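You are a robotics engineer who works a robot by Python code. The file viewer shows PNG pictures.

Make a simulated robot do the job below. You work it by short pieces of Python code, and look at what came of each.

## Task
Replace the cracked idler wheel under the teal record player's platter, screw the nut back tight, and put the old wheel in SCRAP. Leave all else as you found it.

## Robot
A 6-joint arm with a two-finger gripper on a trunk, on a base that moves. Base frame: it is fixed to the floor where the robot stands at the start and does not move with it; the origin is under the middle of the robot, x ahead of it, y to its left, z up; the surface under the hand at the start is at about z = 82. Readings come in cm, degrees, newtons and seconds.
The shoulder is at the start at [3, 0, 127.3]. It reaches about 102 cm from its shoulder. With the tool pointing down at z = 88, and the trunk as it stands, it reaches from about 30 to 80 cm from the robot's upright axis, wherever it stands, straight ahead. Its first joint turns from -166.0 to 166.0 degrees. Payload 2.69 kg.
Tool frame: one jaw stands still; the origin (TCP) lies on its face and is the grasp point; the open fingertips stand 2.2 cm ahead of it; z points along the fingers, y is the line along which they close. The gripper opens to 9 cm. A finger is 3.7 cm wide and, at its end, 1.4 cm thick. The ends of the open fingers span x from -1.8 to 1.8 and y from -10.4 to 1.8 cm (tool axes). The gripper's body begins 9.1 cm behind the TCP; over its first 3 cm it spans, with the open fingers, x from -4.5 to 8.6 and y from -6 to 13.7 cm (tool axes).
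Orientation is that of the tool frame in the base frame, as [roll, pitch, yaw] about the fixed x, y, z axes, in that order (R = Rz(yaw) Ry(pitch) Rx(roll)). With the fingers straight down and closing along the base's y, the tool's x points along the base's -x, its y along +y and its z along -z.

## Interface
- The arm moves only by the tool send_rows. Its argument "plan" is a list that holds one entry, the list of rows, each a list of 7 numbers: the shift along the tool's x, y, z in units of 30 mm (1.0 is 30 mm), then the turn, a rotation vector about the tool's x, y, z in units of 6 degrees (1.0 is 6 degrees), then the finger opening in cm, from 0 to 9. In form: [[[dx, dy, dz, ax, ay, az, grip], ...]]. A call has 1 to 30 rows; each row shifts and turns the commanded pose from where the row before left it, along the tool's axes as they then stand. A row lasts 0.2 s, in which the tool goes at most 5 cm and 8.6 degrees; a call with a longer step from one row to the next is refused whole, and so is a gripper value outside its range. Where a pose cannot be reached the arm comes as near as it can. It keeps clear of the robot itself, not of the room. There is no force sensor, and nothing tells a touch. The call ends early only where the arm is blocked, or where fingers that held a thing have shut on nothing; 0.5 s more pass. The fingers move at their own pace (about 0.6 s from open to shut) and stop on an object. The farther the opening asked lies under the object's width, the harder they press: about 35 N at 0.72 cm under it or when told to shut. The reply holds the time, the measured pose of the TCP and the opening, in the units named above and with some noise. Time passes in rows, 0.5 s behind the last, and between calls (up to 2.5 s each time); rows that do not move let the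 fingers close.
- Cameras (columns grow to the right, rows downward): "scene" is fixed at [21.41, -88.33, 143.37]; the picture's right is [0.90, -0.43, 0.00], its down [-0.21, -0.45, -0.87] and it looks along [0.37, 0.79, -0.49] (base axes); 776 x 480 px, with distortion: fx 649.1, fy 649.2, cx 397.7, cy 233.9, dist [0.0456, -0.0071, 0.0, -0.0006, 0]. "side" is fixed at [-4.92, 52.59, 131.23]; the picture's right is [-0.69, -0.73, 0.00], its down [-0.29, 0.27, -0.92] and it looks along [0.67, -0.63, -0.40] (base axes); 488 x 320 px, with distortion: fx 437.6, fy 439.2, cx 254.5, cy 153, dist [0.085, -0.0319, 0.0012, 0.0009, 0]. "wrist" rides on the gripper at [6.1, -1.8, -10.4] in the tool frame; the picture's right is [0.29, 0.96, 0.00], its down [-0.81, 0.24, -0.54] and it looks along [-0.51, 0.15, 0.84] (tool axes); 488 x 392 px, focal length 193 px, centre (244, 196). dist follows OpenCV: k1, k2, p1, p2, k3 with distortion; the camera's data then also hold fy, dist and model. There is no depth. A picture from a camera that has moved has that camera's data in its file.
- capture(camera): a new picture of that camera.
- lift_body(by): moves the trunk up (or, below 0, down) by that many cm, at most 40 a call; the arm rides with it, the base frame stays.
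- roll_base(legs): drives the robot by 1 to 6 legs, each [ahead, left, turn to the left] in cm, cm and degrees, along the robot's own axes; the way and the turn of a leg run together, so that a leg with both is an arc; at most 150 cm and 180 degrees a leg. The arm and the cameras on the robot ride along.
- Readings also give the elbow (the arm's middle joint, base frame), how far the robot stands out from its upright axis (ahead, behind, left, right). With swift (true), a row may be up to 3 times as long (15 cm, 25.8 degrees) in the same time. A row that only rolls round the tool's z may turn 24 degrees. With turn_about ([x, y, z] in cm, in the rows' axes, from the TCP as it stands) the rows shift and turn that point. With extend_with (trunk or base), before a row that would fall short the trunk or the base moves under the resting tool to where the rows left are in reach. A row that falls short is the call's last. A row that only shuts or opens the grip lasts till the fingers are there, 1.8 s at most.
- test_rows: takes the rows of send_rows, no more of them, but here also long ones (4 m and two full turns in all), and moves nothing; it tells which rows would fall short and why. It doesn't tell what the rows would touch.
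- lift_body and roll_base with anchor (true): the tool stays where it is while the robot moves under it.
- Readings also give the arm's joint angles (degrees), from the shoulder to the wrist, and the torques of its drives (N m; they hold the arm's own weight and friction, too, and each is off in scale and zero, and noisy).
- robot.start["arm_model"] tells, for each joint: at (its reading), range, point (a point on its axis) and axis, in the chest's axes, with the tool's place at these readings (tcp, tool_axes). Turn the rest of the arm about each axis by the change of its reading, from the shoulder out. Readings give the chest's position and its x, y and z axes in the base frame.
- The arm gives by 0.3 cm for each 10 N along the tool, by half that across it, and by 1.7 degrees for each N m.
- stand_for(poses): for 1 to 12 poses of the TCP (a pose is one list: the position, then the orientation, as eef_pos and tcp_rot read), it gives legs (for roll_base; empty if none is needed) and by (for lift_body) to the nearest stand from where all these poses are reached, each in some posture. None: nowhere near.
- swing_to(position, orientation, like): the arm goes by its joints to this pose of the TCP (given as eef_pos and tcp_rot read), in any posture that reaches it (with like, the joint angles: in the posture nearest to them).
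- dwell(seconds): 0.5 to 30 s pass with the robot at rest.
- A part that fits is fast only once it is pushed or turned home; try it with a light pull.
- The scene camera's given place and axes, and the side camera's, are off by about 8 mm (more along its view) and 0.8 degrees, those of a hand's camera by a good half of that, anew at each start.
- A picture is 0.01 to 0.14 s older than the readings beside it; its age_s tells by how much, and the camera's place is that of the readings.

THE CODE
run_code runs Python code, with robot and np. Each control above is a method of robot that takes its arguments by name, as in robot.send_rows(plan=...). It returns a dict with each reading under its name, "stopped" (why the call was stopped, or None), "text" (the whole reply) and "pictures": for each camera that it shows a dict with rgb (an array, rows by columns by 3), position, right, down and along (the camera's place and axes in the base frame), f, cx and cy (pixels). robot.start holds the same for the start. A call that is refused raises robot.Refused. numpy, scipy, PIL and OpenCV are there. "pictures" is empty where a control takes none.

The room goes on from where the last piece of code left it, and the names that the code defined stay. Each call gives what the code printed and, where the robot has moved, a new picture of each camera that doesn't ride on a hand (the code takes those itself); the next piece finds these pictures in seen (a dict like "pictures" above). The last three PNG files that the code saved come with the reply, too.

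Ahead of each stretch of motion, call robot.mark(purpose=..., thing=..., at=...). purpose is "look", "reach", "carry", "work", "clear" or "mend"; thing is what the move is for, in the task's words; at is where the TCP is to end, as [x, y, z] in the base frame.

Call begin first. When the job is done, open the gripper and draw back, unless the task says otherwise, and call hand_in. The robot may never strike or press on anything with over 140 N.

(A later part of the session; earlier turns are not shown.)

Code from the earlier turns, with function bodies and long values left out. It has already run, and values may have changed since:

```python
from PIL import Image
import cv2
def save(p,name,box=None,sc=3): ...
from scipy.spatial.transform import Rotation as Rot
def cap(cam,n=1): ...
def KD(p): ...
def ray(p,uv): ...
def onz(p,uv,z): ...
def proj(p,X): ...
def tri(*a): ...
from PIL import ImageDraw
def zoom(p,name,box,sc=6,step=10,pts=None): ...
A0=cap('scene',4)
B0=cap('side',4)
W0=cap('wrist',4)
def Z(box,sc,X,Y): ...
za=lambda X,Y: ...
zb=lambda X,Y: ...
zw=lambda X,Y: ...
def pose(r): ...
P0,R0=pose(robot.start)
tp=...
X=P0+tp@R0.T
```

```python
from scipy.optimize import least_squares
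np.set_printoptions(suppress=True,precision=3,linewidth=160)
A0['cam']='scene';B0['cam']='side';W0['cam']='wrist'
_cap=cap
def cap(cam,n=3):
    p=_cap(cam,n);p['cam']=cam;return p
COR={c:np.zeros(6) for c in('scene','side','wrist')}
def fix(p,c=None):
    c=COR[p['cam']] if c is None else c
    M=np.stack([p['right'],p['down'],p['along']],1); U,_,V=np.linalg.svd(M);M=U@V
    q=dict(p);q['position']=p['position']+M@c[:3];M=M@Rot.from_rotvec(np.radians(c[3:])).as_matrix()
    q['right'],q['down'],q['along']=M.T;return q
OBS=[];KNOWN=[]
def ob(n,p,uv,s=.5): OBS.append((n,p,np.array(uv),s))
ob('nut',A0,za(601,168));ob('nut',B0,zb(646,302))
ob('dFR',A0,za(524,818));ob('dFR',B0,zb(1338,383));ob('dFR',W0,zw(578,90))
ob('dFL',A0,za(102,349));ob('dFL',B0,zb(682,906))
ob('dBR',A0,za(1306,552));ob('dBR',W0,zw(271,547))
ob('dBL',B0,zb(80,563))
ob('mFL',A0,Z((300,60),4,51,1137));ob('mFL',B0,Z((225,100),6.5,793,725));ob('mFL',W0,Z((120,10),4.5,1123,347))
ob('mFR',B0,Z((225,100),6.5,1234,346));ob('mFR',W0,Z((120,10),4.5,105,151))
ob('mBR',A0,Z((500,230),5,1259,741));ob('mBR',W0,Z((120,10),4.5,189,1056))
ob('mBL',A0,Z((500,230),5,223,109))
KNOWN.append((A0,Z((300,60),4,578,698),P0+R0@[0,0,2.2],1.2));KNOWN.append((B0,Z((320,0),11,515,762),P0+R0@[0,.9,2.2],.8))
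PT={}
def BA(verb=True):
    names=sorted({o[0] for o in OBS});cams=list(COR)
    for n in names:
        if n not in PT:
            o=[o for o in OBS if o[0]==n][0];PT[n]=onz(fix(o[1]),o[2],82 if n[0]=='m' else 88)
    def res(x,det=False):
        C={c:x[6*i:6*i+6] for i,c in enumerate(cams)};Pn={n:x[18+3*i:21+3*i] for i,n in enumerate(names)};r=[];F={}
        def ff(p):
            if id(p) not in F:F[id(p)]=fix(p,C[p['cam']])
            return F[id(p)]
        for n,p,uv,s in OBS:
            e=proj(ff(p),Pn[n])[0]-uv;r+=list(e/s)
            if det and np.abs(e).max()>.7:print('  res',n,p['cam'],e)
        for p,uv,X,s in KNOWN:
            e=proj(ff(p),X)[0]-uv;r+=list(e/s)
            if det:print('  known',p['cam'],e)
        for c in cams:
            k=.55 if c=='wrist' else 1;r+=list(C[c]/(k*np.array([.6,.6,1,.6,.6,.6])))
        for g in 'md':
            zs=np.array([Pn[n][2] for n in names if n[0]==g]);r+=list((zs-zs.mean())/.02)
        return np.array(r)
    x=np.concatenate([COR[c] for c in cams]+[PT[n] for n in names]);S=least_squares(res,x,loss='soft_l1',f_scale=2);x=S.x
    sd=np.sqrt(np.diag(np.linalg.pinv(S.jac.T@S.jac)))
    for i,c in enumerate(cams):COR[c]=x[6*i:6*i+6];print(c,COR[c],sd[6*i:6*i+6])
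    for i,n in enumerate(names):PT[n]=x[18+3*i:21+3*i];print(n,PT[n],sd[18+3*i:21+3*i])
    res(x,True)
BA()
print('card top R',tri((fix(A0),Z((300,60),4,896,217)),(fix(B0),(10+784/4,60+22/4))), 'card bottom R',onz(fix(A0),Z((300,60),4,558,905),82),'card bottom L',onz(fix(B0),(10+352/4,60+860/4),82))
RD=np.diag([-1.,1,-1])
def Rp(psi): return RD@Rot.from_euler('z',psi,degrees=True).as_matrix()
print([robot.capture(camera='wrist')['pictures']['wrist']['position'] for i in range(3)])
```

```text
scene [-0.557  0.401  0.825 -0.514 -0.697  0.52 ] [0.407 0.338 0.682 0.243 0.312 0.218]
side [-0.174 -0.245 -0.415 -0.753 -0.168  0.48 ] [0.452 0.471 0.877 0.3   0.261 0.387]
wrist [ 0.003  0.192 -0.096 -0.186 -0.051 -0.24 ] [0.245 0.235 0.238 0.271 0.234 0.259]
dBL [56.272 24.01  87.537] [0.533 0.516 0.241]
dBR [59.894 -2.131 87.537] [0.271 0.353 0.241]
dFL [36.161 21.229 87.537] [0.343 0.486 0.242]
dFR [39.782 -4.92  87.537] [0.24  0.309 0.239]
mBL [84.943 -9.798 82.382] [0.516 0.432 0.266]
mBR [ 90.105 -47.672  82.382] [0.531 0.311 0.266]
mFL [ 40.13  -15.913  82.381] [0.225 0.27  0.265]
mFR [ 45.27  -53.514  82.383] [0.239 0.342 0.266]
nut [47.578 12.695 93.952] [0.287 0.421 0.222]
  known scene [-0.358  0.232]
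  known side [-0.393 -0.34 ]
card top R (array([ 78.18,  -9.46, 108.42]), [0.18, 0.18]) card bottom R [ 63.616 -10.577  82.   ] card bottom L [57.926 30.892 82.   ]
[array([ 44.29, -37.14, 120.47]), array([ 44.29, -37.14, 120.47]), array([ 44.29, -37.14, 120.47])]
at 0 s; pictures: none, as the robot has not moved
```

```python
from scipy.spatial.transform import Slerp
ST={'r':robot.start,'g':9.0}
LOG=[]
def show(r):
    ST['r']=r;LOG.append(r)
    print('t',r['time'],'pos',r['eef_pos'],'rot',r['tcp_rot'],'gap',r['finger_gap'],'stop',r['stopped'],'\n   j',r['joint angles'],'tq',r['joint torques'],'chest',r.get('chest position'))
def rows_from(poses,P,R):
    rows=[]
    for p,Rn,g in poses:
        rows.append([*(R.T@(p-P)/3),*(np.degrees(Rot.from_matrix(R.T@Rn).as_rotvec())/6),float(g)]);P,R=p,Rn
    return [[float(v) for v in r] for r in rows]
def path(P,R,wps,g0,g1,v=3.,w=8.,rnd=0):
    # wps: list of (pos,R); evenly timed with eased ends and rounded corners
    Ps=[P]+[np.array(q[0],float) for q in wps];Rs=[R]+[q[1] for q in wps]
    T=np.cumsum([0]+[max(np.linalg.norm(Ps[i+1]-Ps[i])/(wps[i][2] if len(wps[i])>2 else v),np.degrees(Rot.from_matrix(Rs[i].T@Rs[i+1]).magnitude())/w,1e-3) for i in range(len(wps))])
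    n=int(np.ceil(T[-1]+1)) if T[-1]>1 else 1
    wt=np.ones(n)
    if n>2: wt[0]=wt[-1]=.5
    t=np.cumsum(wt)/wt.sum()*T[-1];t[-1]=T[-1];sl=Slerp(T,Rot.from_matrix(Rs));Ps=np.array(Ps)
    f=lambda t:np.array([np.interp(t,T,Ps[:,k]) for k in range(3)])
    out=[]
    for ti in t:
        h=min(rnd,ti,T[-1]-ti);p=np.mean([f(ti+u) for u in np.linspace(-h,h,9)],0)
        out.append((p,sl(ti).as_matrix(),g1))
    return out
def go(wps,g=None,v=3.,w=8.,rnd=1.0,test=False,frm=None):
    P,R=frm if frm else CMD
    g=ST['g'] if g is None else g
    ps=path(P,R,wps,ST['g'],g,v,w,rnd);rows=rows_from(ps,P,R)
    if test: print(len(rows),robot.test_rows(plan=[rows])['text']);return
    r=robot.send_rows(plan=[rows]);CMD[:]=[ps[-1][0],ps[-1][1]];ST['g']=g;show(r)
    print('   err',pose(r)[0]-CMD[0],np.degrees(Rot.from_matrix(pose(r)[1]@CMD[1].T).as_rotvec()));return r
CMD=[P0,R0]
def wcap(n=3):
    p=cap('wrist',n);p['tcp']=pose(ST['r']);return p
NUT=PT['nut'].copy()
hov=np.array([*NUT[:2],102])+Rp(146)@[0,1.9,0]
go([((49,-8,106),Rp(88)),(hov,Rp(146))],g=4.5,test=True)
robot.mark(purpose='reach',thing='nut',at=[float(hov[0]),float(hov[1]),95.3])
r=go([((49,-8,106),Rp(88))],g=4.5)
print(r['pictures'].keys())
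W1=wcap();A1=cap('scene');B1=cap('side');S1=pose(r)
zoom(W1,'w.png',(0,0,488,392),2.8,20)
```

```text
20 every row is in reach
t 3.7 pos [49.12, -7.99, 106.04] rot [-180.0, -0.2, 92.0] gap 4.51 stop None 
   j [10.0, 30.4, 0.0, 118.8, 0.4, 30.7, 77.7] tq [-3.48, -17.33, 0.94, -4.65, -0.04, 0.5, 0.51] chest [0.22, 0.02, 127.32]
   err [0.12 0.01 0.04] [0.2   0.007 0.   ]
dict_keys([])
at 4 s; pictures: scene, side, w.png
```

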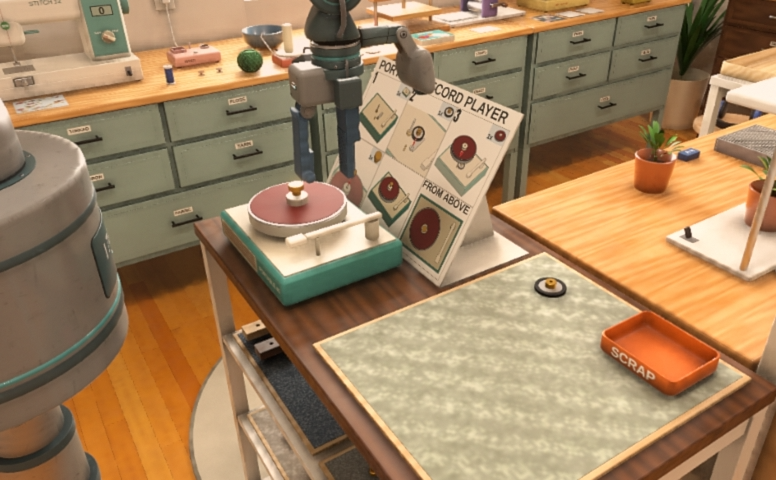

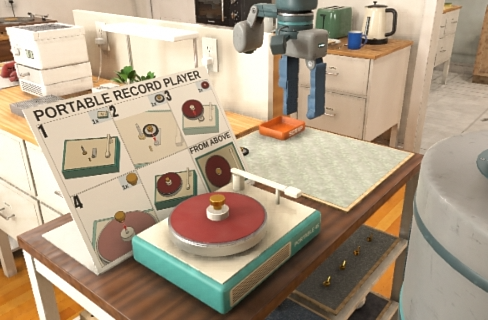

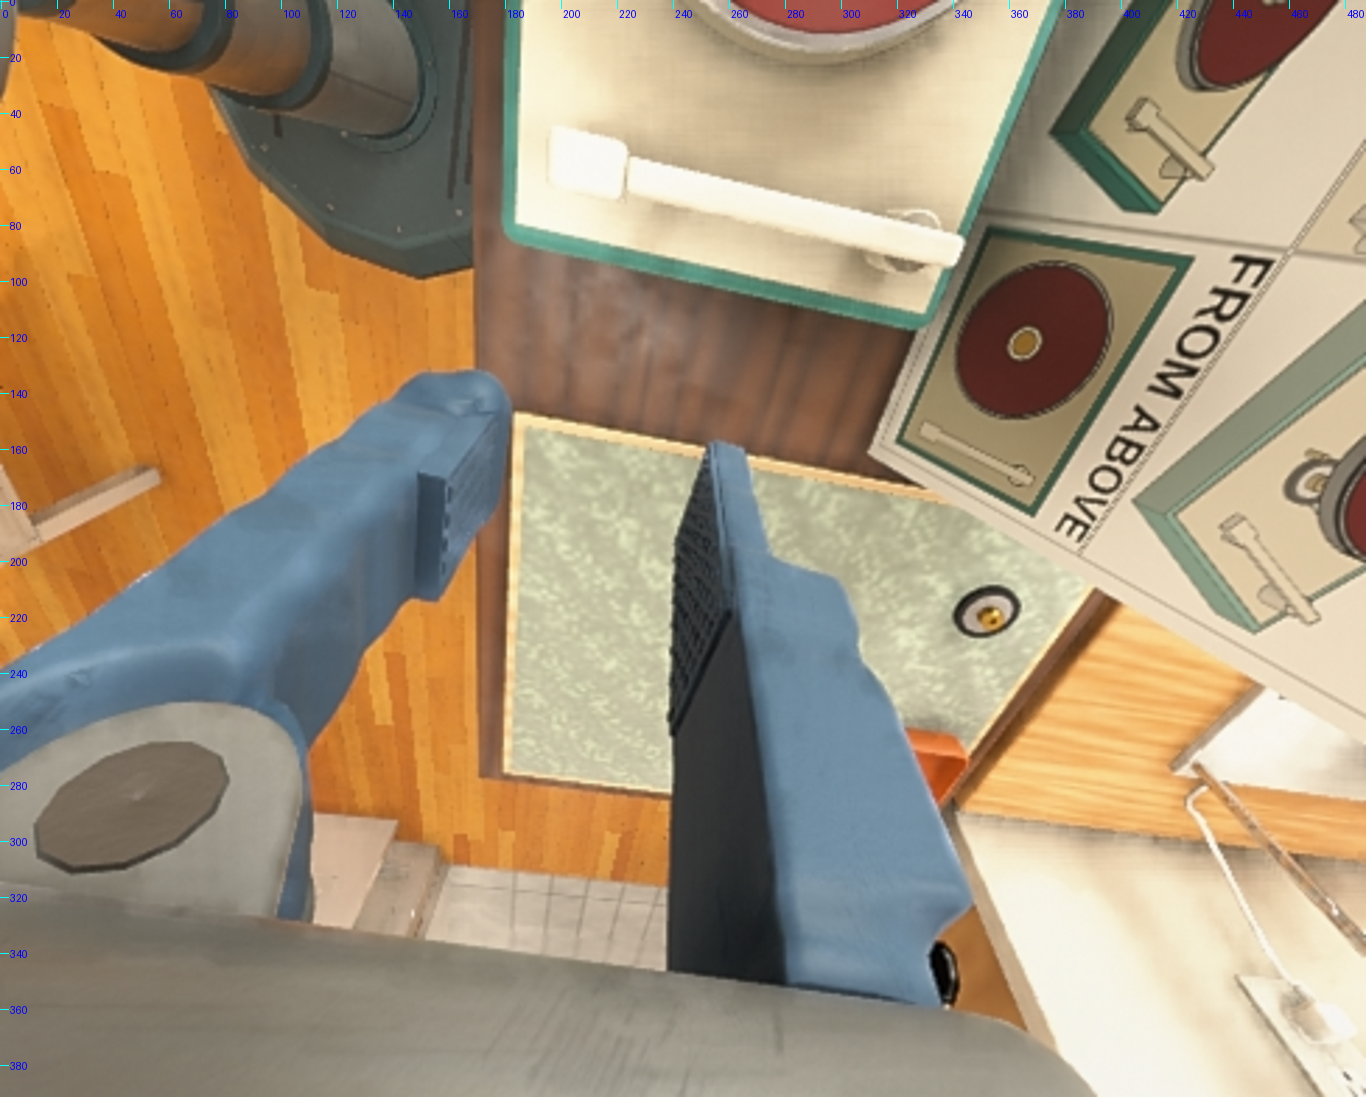

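```python
tp=np.array([[1.8,0,2.2],[-1.8,0,2.2],[1.8,0,0],[-1.8,0,0],[1.8,-4.5,2.2],[-1.8,-4.5,2.2],[1.8,-4.5,0],[-1.8,-4.5,0]])
X=S1[0]+tp@S1[1].T
zoom(A1,'a.png',(275,70,385,200),9,pts=proj(fix(A1),X)); zoom(B1,'b.png',(265,40,345,130),12,pts=proj(fix(B1),X)); zoom(W1,'w.png',(130,60,380,290),5,pts=np.vstack([proj(fix(W1),X),proj(fix(W1),np.array(list(PT.values())))]))
```

```text
at 4 s; pictures: a.png, b.png, w.png
```

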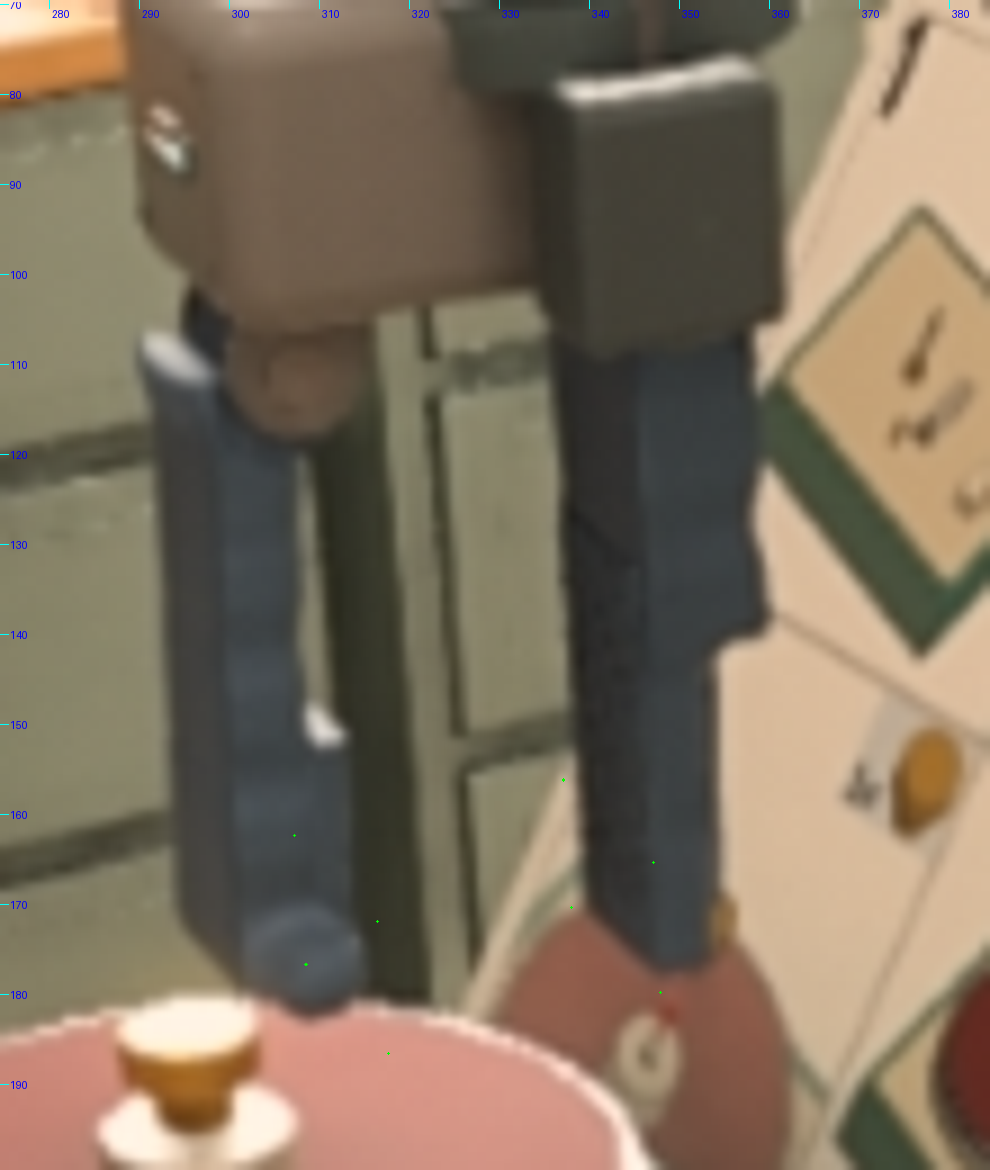

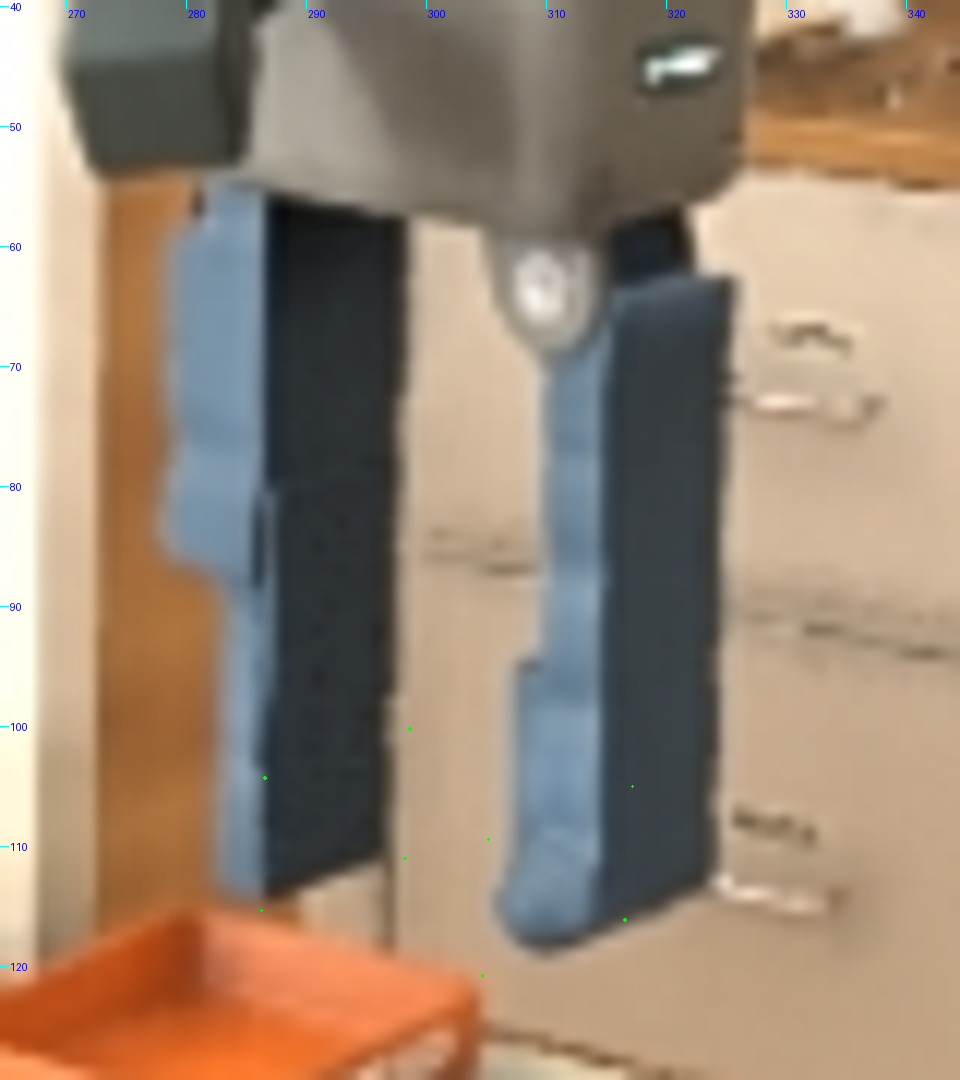

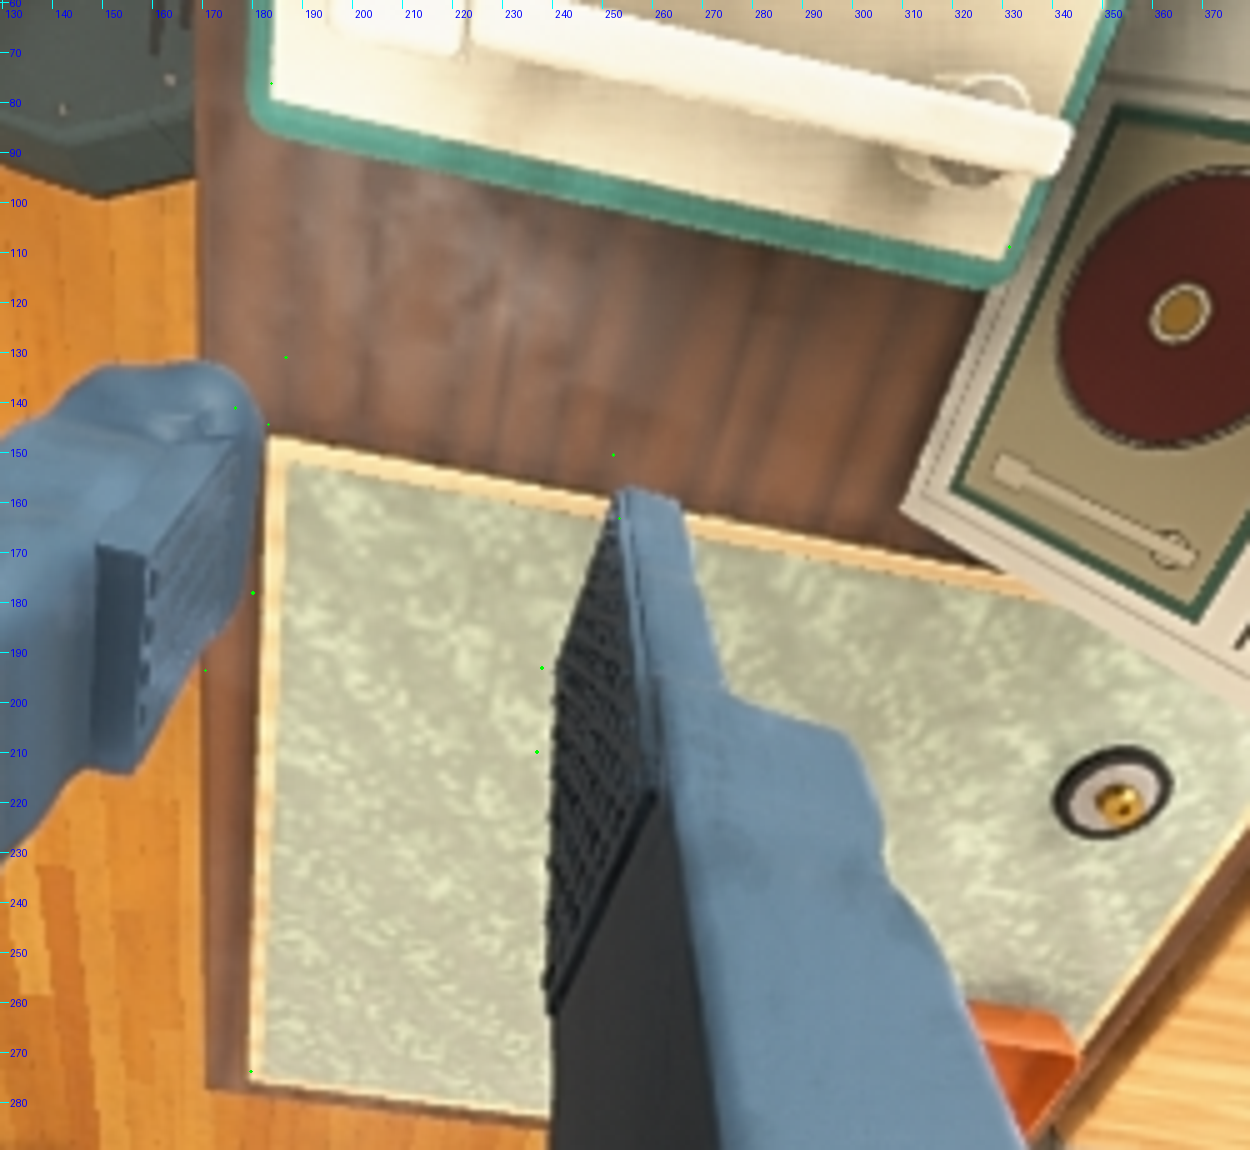

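```python
z1=lambda X,Y:Z((130,60),5,X,Y)
ob('dFR',W1,z1(270,99));ob('dBR',W1,z1(1006,261));ob('mFL',W1,z1(268,434));ob('mFR',W1,z1(247,1080))
ob('whl',W1,z1(1123,807));ob('whl',A0,Z((500,230),5,255,258))
ob('card',W1,z1(949,490));ob('card',A0,Z((300,60),4,553,853));ob('card',W0,zw(60,531))
ob('card2',W1,z1(1196,624));ob('card2',A0,Z((300,60),4,653,645));ob('card2',W0,zw(86,714));ob('card2',B0,Z((225,100),6.5,50,271))
KNOWN.append((A1,Z((275,70),9,621,943),S1[0]+S1[1]@[0,0,2.2],.8));KNOWN.append((B1,Z((265,40),12,326,881),S1[0]+S1[1]@[0,0,2.2],.6))
BA()
NUT=PT['nut'].copy()
hov=np.array([*NUT[:2],100])+Rp(146)@[0,1.8,0]
r=go([(hov,Rp(146))],g=4.5)
W2=wcap();A2=cap('scene');B2=cap('side');S2=pose(r)
zoom(W2,'w.png',(0,0,488,392),2.8,20,pts=proj(fix(W2),np.array(list(PT.values()))))
zoom(W2,'w2.png',(170,80,290,200),9,10,pts=proj(fix(W2),np.array(list(PT.values()))))
```

```text
scene [-0.486  0.3    0.95  -0.643 -0.774  0.65 ] [0.307 0.3   0.44  0.192 0.184 0.149]
side [-0.135 -0.263 -0.182 -0.767 -0.061  0.362] [0.332 0.337 0.564 0.222 0.191 0.225]
wrist [-0.142  0.086 -0.118 -0.019 -0.004 -0.179] [0.14  0.142 0.15  0.16  0.178 0.194]
card [63.75  -9.641 83.784] [0.085 0.092 0.179]
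card2 [68.492 -9.02  91.982] [0.089 0.086 0.14 ]
dBL [56.053 23.813 87.563] [0.279 0.272 0.135]
dBR [59.756 -2.343 87.562] [0.086 0.106 0.135]
dFL [36.064 21.023 87.562] [0.183 0.25  0.135]
dFR [39.662 -5.11  87.566] [0.123 0.122 0.132]
mBL [ 84.519 -10.163  82.457] [0.213 0.228 0.15 ]
mBR [ 89.672 -47.812  82.457] [0.223 0.2   0.15 ]
mFL [ 39.999 -16.072  82.455] [0.117 0.106 0.147]
mFR [ 45.081 -53.628  82.46 ] [0.159 0.189 0.149]
nut [47.474 12.499 93.931] [0.142 0.202 0.136]
whl [ 78.443 -19.932  83.962] [0.136 0.111 0.19 ]
  known scene [-0.068 -0.364]
  known side [-1.019 -0.279]
  known scene [-0.44   0.011]
  known side [-0.162  0.225]
t 6.1 pos [48.62, 10.92, 100.25] rot [-179.9, 0.0, 33.9] gap 4.51 stop None 
   j [-13.6, 37.7, 0.0, 118.8, 0.2, 23.2, 159.4] tq [-3.82, -18.15, 0.71, -5.17, -0.08, 0.52, 0.37] chest [0.46, 0.13, 127.23]
   err [ 0.14  -0.087  0.25 ] [ 0.083  0.056 -0.1  ]
at 6 s; pictures: scene, side, w.png, w2.png
```

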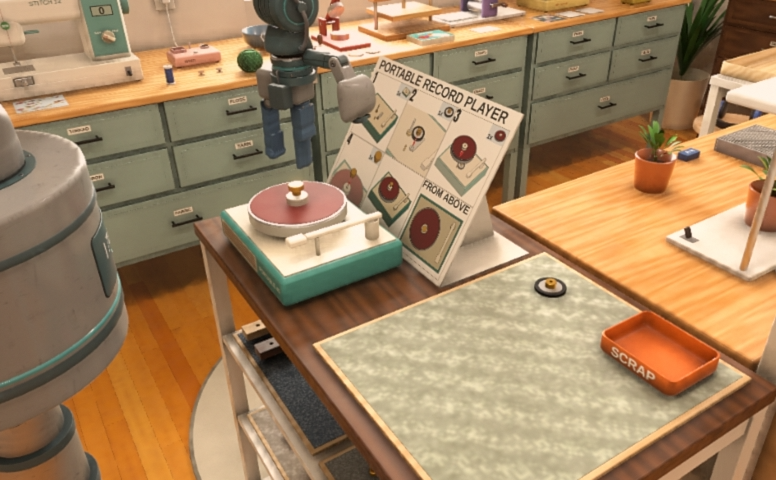

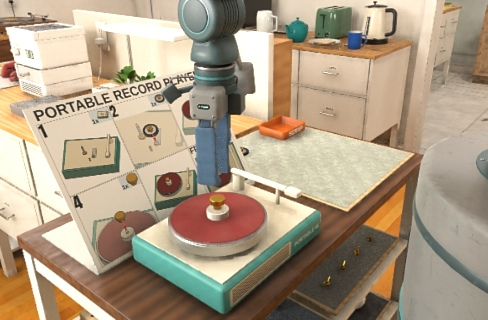

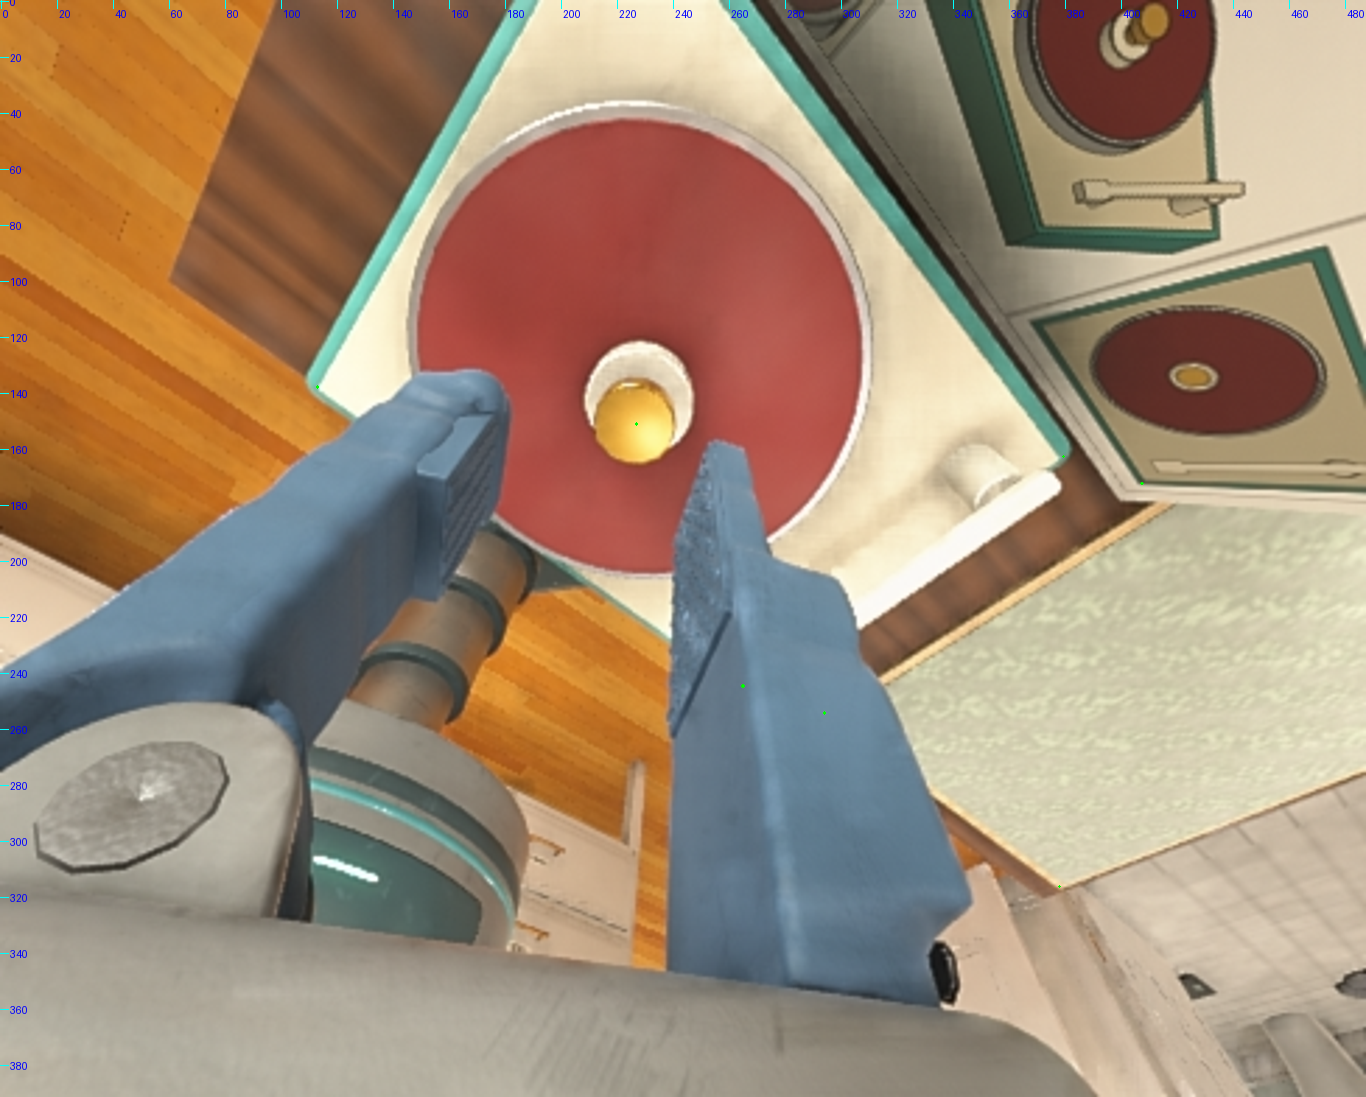

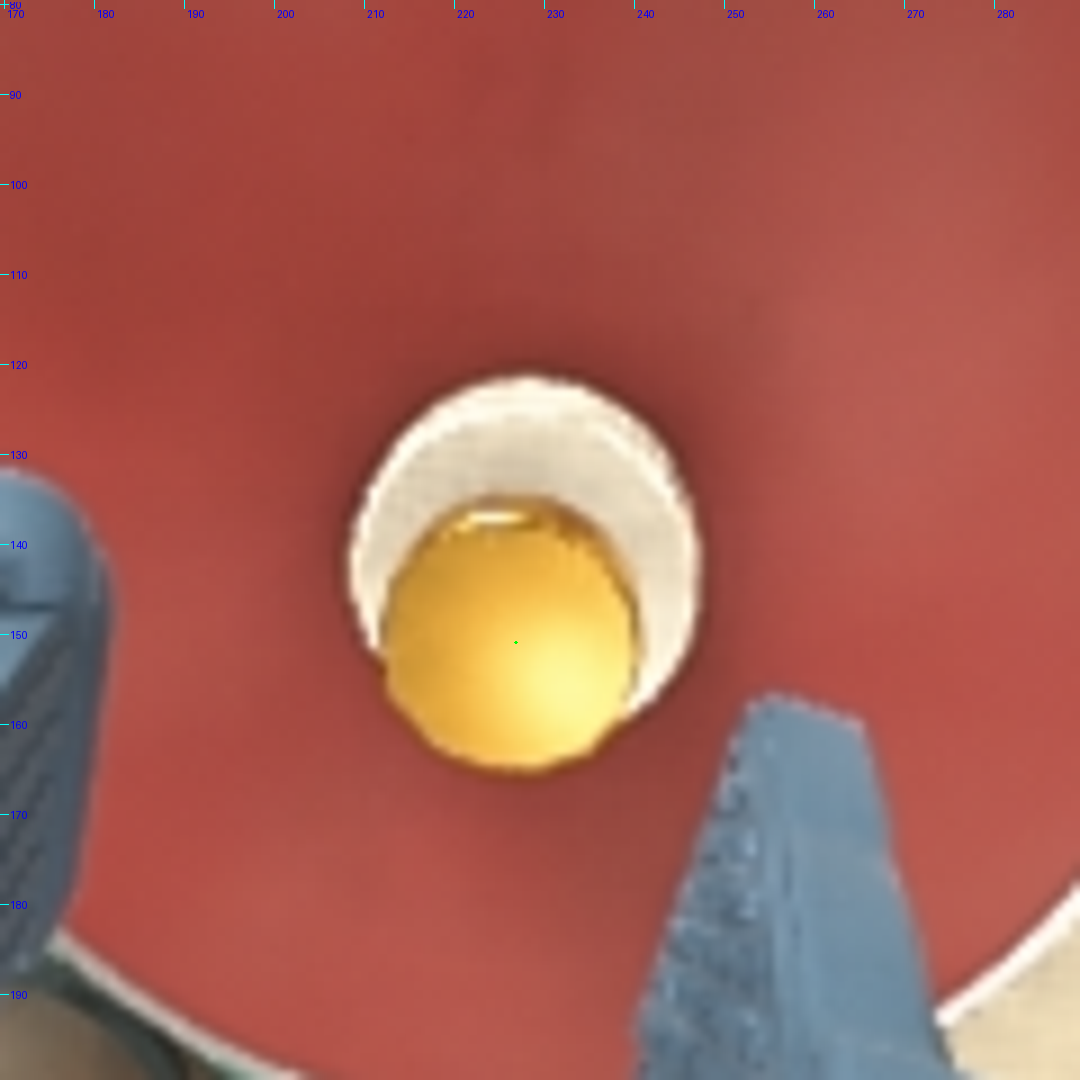

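```python
for W,S in((W0,(P0,R0)),(W1,S1),(W2,S2)): print(S[1].T@(W['position']-S[0]),S[1].T@W['along'],S[1].T@W['right'])
def multi(items,name,h=10,sc=14):
    ims=[]
    for p,uv in items:
        u,v=int(round(uv[0])),int(round(uv[1]));zoom(p,'/tmp/t.jpg',(u-h,v-h,u+h,v+h),sc,5,pts=[uv]);ims.append(Image.open('/tmp/t.jpg').copy());print((u-h,v-h),uv)
    n=min(4,len(ims));w=ims[0].width;o=Image.new('RGB',(n*w,w*((len(ims)+n-1)//n)))
    for i,im in enumerate(ims):o.paste(im,(i%n*w,i//n*w))
    o.save(name)
multi([(W2,proj(fix(W2),PT[n])[0]) for n in('dFL','dBR','mFR','card')],'m.png',10,15)
zoom(A2,'a.png',(255,110,335,215),11);zoom(B2,'b.png',(185,150,250,230),14)
```

```text
[  6.172  -1.97  -10.411] [-0.513  0.154  0.845] [ 0.286  0.958 -0.001]
[  6.064  -1.841 -10.469] [-0.514  0.154  0.844] [0.288 0.958 0.001]
[  6.051  -2.012 -10.407] [-0.512  0.155  0.845] [ 0.288  0.958 -0.001]
(103, 128) [112.787 137.783]
(369, 153) [379.216 162.594]
(368, 306) [377.993 316.12 ]
(397, 162) [407.298 172.227]
at 6 s; pictures: m.png, a.png, b.png
```

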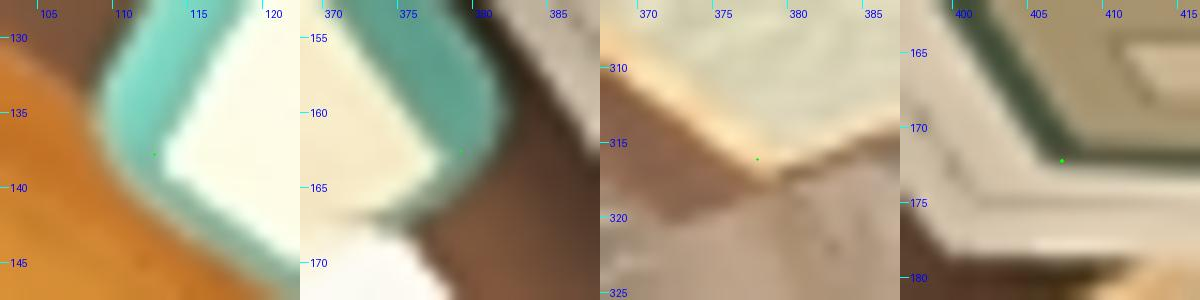

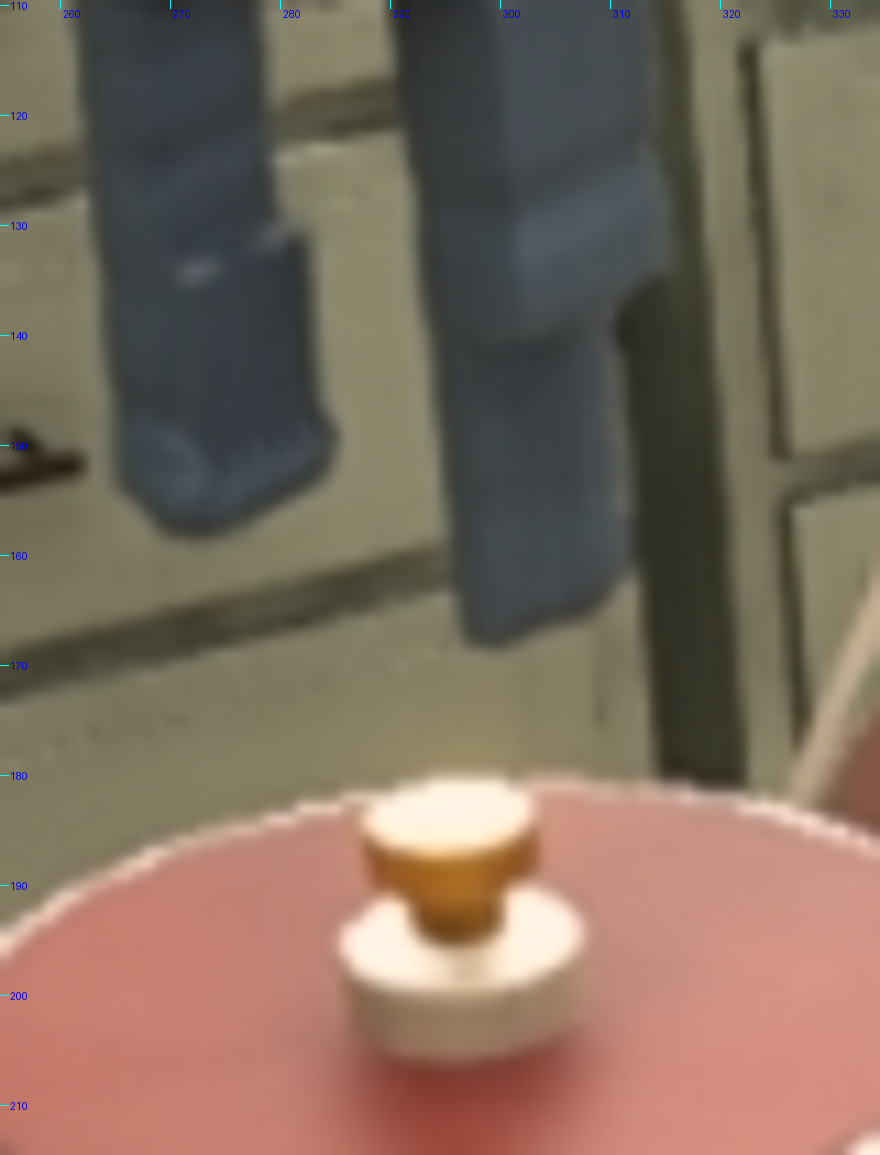

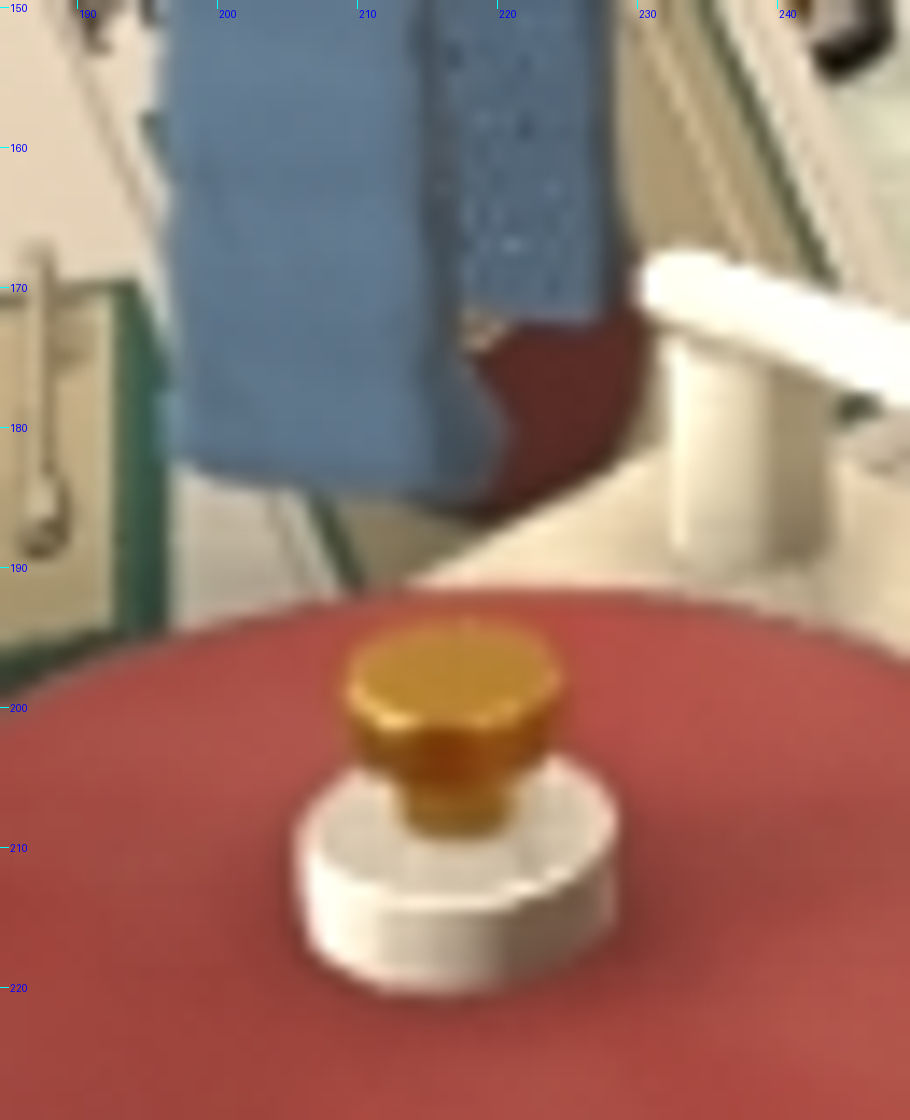

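```python
OFFC=np.array([6.1,-1.83,-10.4])
al=np.array([-.513,.154,.8445]);al/=np.linalg.norm(al);ri=np.array([.154,.513,0]);ri/=np.linalg.norm(ri);MC=np.stack([ri,np.cross(al,ri),al],1)
def ctcp(W):
    M=np.stack([W['right'],W['down'],W['along']],1);R=Rot.from_matrix(M@MC.T).as_matrix();return W['position']-R@OFFC,R
for W in(W0,W1,W2):print(ctcp(W)[0],Rot.from_matrix(ctcp(W)[1]).as_euler('xyz',degrees=True))
print(CMD[0],[robot.capture(camera='wrist')['pictures']['wrist']['position'] for i in range(3)],W2['position'])
ob('dFL',W2,Z((103,128),15,156,166));ob('dBR',W2,Z((369,153),15,150,160));ob('mFR',W2,Z((368,306),15,166,181));ob('card',W2,Z((397,162),15,147,164))
ob('nut',W2,Z((170,80),9,511,647))
KNOWN.append((A2,Z((255,110),11,560,618),ctcp(W2)[0]+S2[1]@[0,.8,2.2],1))
BA()
def circ(c,r,n=40,R=np.eye(3)):
    t=np.linspace(0,2*np.pi,n,endpoint=False);return np.array(c)+r*np.stack([np.cos(t),np.sin(t),0*t],1)@R.T
from scipy.ndimage import map_coordinates,gaussian_filter
def edges(p,c,r,feat,n=72,rng=3,R=np.eye(3),thr=4):
    # sub-pixel edge points near the projected circle; feat falls going outward
    q=fix(p);U=proj(q,circ(c,r,n,R));T=np.roll(U,-1,0)-np.roll(U,1,0);N=np.stack([T[:,1],-T[:,0]],1);N/=np.linalg.norm(N,axis=1)[:,None]
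    if ((U-U.mean(0))*N).sum()<0:N=-N
    F=gaussian_filter(feat(p['rgb'].astype(float)),.5);s=np.arange(-rng,rng+.01,.1);out=[]
    for u,nn in zip(U,N):
        v=map_coordinates(F,[u[1]+s*nn[1],u[0]+s*nn[0]],order=1,mode='nearest');g=-np.gradient(gaussian_filter(v,5,mode='nearest'))*10;i=g.argmax()
        if g[i]>thr and 5<i<len(s)-6:out.append(u+s[i]*nn)
    return np.array(out)
red=lambda I:(I[...,0]-I[...,1])/(I[...,0]+I[...,1]+10)*200
def fitc(data,x0,fz=None,fr=None):
    rays=[[ray(fix(p),u) for u in U] for p,U in data];O=np.array([o for r in rays for o,d in r]);D=np.array([d for r in rays for o,d in r])
    def f(x):
        z=x[2] if fz is None else fz;X=O+D*((z-O[:,2])/D[:,2])[:,None];return np.linalg.norm(X[:,:2]-x[:2],axis=1)-(x[3] if fr is None else fr)
    S=least_squares(f,x0,loss='cauchy',f_scale=.05);x=S.x
    if fz is not None:x[2]=fz
    if fr is not None:x[3]=fr
    print('circle',x,'n',len(O),'mad',np.median(np.abs(S.fun)).round(3));return x
NUT=PT['nut'].copy()
x=np.array([*NUT[:2],90.6,8.2])
for k in range(3):
    data=[(p,edges(p,x[:3],x[3],red,rng=5 if k==0 else 3)) for p in(A0,B0,W2,W1,W0)];x=fitc(data,x)
for d in data[:3]:fitc([d],x,fz=x[2])
PL=x
pts=np.vstack([circ(PL[:3],PL[3]),circ(PL[:3],1.9),circ(PL[:3]+[0,0,1.3],1.9),circ(NUT,1.35),circ(NUT-[0,0,1],1.35),circ(PL[:3]+[0,0,1.3],.75)])
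zoom(A0,'a.png',(275,172,320,212),20,5,proj(fix(A0),pts));zoom(B0,'b.png',(195,187,240,227),20,5,proj(fix(B0),pts));zoom(W2,'w.png',(195,112,260,172),14,5,proj(fix(W2),pts))
```

```text
[ 50.402 -35.313 110.077] [179.974   0.053 179.926]
[ 49.106  -8.033 106.112] [-179.969   -0.16    92.008]
[ 48.492  11.042 100.252] [-179.921   -0.053   33.952]
[ 48.48   11.007 100.   ] [array([ 52.53,  15.95, 110.66]), array([ 52.53,  15.95, 110.66]), array([ 52.53,  15.95, 110.66])] [ 52.53  15.95 110.66]
scene [-0.321  0.262  0.81  -0.664 -0.892  0.626] [0.269 0.282 0.291 0.175 0.152 0.126]
side [-0.012 -0.271 -0.235 -0.784 -0.111  0.211] [0.278 0.33  0.355 0.217 0.173 0.196]
wrist [-0.131  0.188 -0.192  0.117 -0.052 -0.341] [0.102 0.101 0.099 0.119 0.124 0.14 ]
card [63.706 -9.609 83.738] [0.055 0.06  0.125]
card2 [68.471 -8.994 91.978] [0.077 0.063 0.124]
dBL [55.844 23.844 87.583] [0.238 0.171 0.106]
dBR [59.691 -2.337 87.58 ] [0.052 0.056 0.105]
dFL [35.9   20.992 87.585] [0.11  0.102 0.106]
dFR [39.584 -5.144 87.585] [0.072 0.081 0.104]
mBL [ 84.434 -10.19   82.499] [0.196 0.211 0.121]
mBR [ 89.671 -47.829  82.498] [0.195 0.156 0.121]
mFL [ 39.934 -16.131  82.495] [0.073 0.085 0.118]
mFR [ 45.111 -53.772  82.504] [0.113 0.133 0.12 ]
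nut [47.36  12.485 93.949] [0.08  0.079 0.114]
whl [ 78.45  -19.882  83.928] [0.122 0.101 0.165]
  known scene [-0.342 -0.234]
  known side [-0.992 -0.058]
  known scene [-0.127  0.109]
  known side [-0.339  0.256]
  known scene [ 0.218 -0.986]
circle [47.339 12.475 90.541  8.184] n 255 mad 0.036
circle [47.341 12.474 90.542  8.184] n 247 mad 0.033
circle [47.341 12.474 90.541  8.183] n 247 mad 0.035
circle [47.328 12.41  90.541  8.084] n 67 mad 0.044
circle [47.346 12.461 90.541  8.198] n 72 mad 0.02
circle [47.332 12.497 90.541  8.192] n 58 mad 0.012
at 6 s; pictures: a.png, b.png, w.png
```

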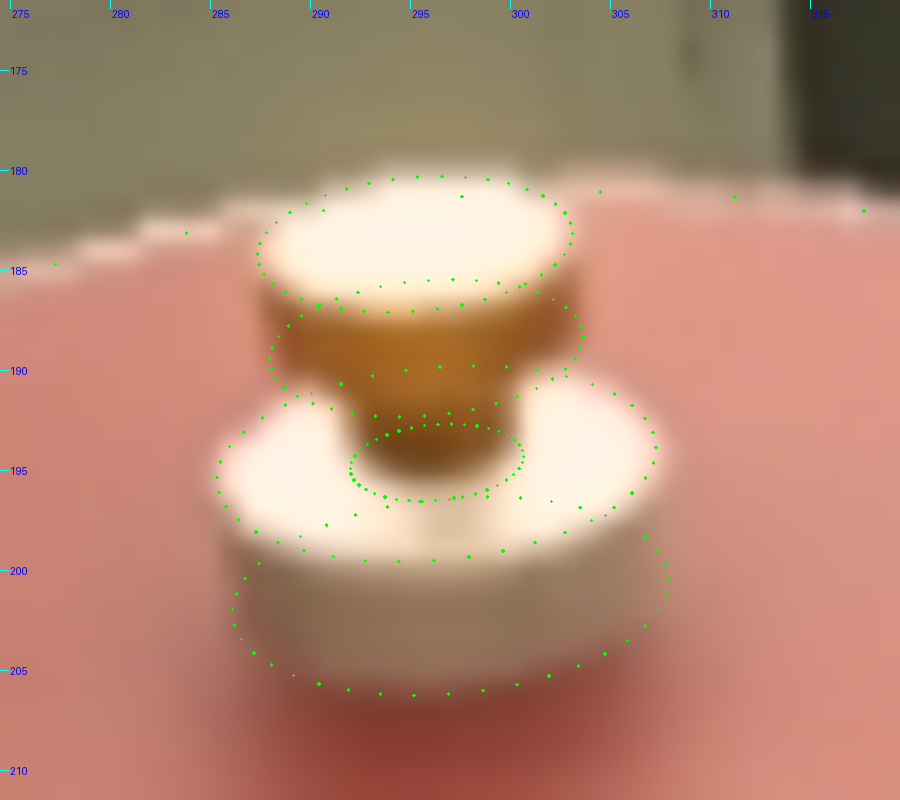

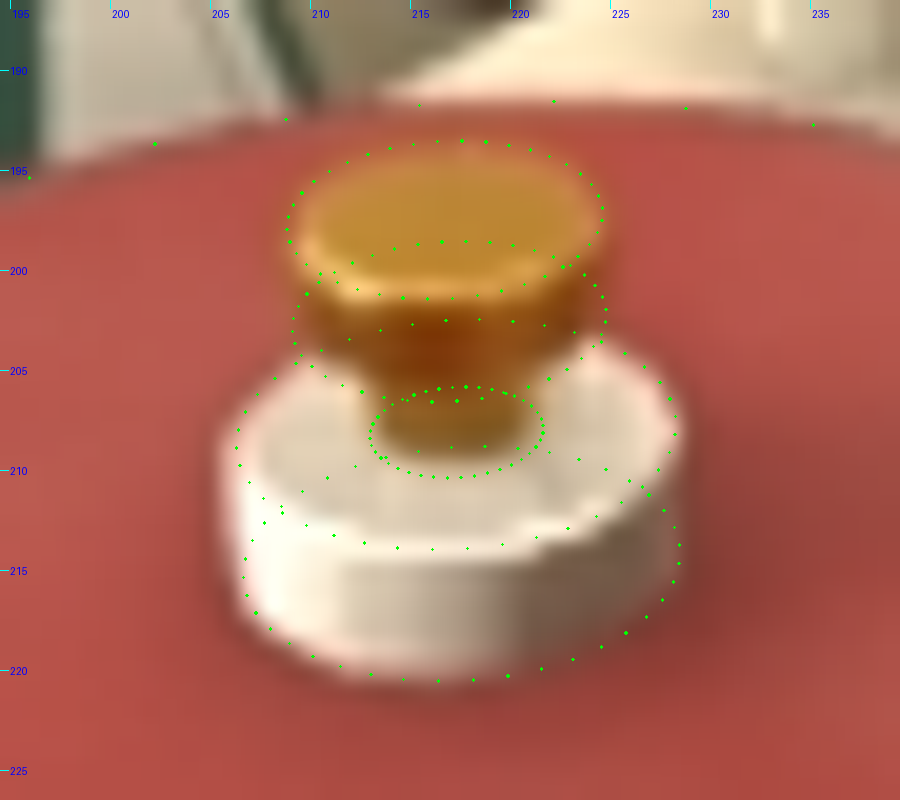

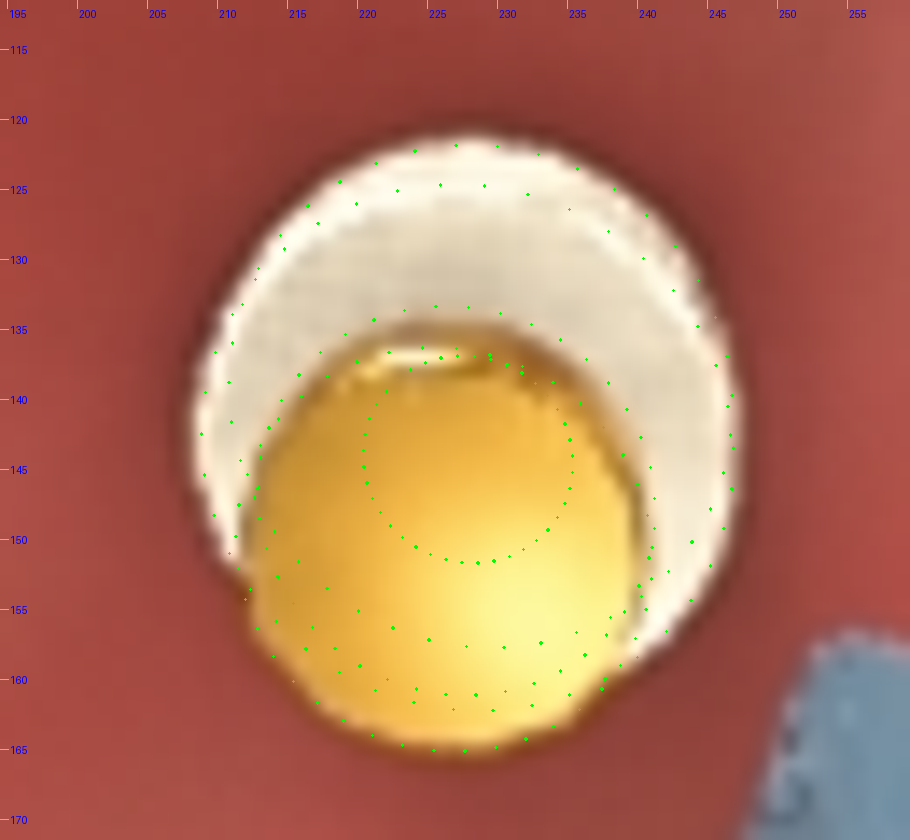

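```python
def ontool(p,uv,S,ax,val):
    o,d=ray(fix(p),uv);o=S[1].T@(o-S[0]);d=S[1].T@d;return o+d*(val-o[ax])/d[ax]
S1=ctcp(W1)
a1=lambda X,Y:Z((275,70),9,X,Y);b1=lambda X,Y:Z((265,40),12,X,Y)
print('tip c',ontool(A1,a1(306,960),S1,0,-1.7),ontool(B1,b1(547,897),S1,0,1.7))
print('tip bottom',ontool(A1,a1(312,1018),S1,0,-1.7),ontool(B1,b1(547,950),S1,0,1.7))
print('tip inner',ontool(A1,a1(364,958),S1,0,-1.7),ontool(B1,b1(495,893),S1,0,1.7))
print('pad top',ontool(A1,a1(348,745),S1,0,-1.5),ontool(B1,b1(515,663),S1,0,1.5),ontool(W1,z1(146,550),S1,0,1.5))
print('pivot',ontool(A1,a1(297,368),S1,0,-2.3),ontool(B1,b1(540,287),S1,0,2.3),ontool(W1,(47,286),S1,0,2.3))
print('fixed tip',ontool(A1,a1(657,970),S1,1,0),ontool(B1,b1(266,900),S1,1,0),ontool(W1,z1(616,492),S1,1,0),ontool(W1,z1(556,662),S1,1,0),ontool(W1,z1(616,492),S1,2,2.2),ontool(W1,z1(556,662),S1,2,2.2))
```

```text
tip c [-1.7   -5.701  0.537] [ 1.7   -5.778  0.707]
tip bottom [-1.7   -5.693  1.502] [ 1.7   -5.831  1.54 ]
tip inner [-1.7   -4.792  0.709] [ 1.7   -4.787  0.878]
pad top [-1.5   -4.679 -2.655] [ 1.5   -4.796 -2.698] [ 1.5   -4.538 -2.854]
pivot [-2.3   -5.202 -8.802] [ 2.3   -5.518 -8.562] [ 2.3   -4.155 -8.814]
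fixed tip [-1.512 -0.     2.074] [1.448 0.    2.193] [ 1.53  -0.     1.925] [-1.389  0.     2.031] [1.432 0.042 2.2  ] [-1.488  0.026  2.2  ]
at 6 s; pictures: none, as the robot has not moved
```

```python
AX=np.array([47.35,12.48])
def at(ax,z,R,off): return np.array([ax[0],ax[1],z])+R@np.array([0,off,0])
r=go([(at(AX,96,Rp(146),1.7),Rp(146)),(at(AX,94.2,Rp(146),1.45),Rp(146),1.0)],g=3.8,v=2)
W3=wcap();A3=cap('scene');B3=cap('side');S3=ctcp(W3);print(S3[0],CMD[0])
def tippts(S): return S[0]+np.array([[1.5,0,2.2],[-1.5,0,2.2],[1.5,.8,2.2],[-1.5,.8,2.2]])@S[1].T
d=(W3,edges(W3,PL[:3],PL[3],red));fitc([d],PL,fr=8.19)
pts=np.vstack([circ(PL[:3]+[0,0,1.3],1.9),circ(NUT,1.3),tippts(S3)])
zoom(A3,'a.png',(260,155,330,215),14,5,proj(fix(A3),pts));zoom(B3,'b.png',(185,170,250,230),14,5,proj(fix(B3),pts));zoom(W3,'w.png',(160,110,290,230),8,10,proj(fix(W3),pts))
```

```text
t 7.5 pos [48.08, 11.25, 94.31] rot [-179.9, 0.1, 33.9] gap 3.81 stop None 
   j [-14.0, 45.2, 0.0, 118.0, 0.3, 16.6, 159.8] tq [-4.42, -18.9, 0.09, -4.01, -0.19, 0.43, 0.5] chest [0.5, 0.12, 127.23]
   err [-0.081 -0.028  0.11 ] [ 0.027  0.139 -0.1  ]
[48.059 11.254 94.431] [48.161 11.278 94.2  ]
circle [47.357 12.455 90.625  8.19 ] n 55 mad 0.006
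at 7 s; pictures: scene, side, a.png, b.png, w.png
```

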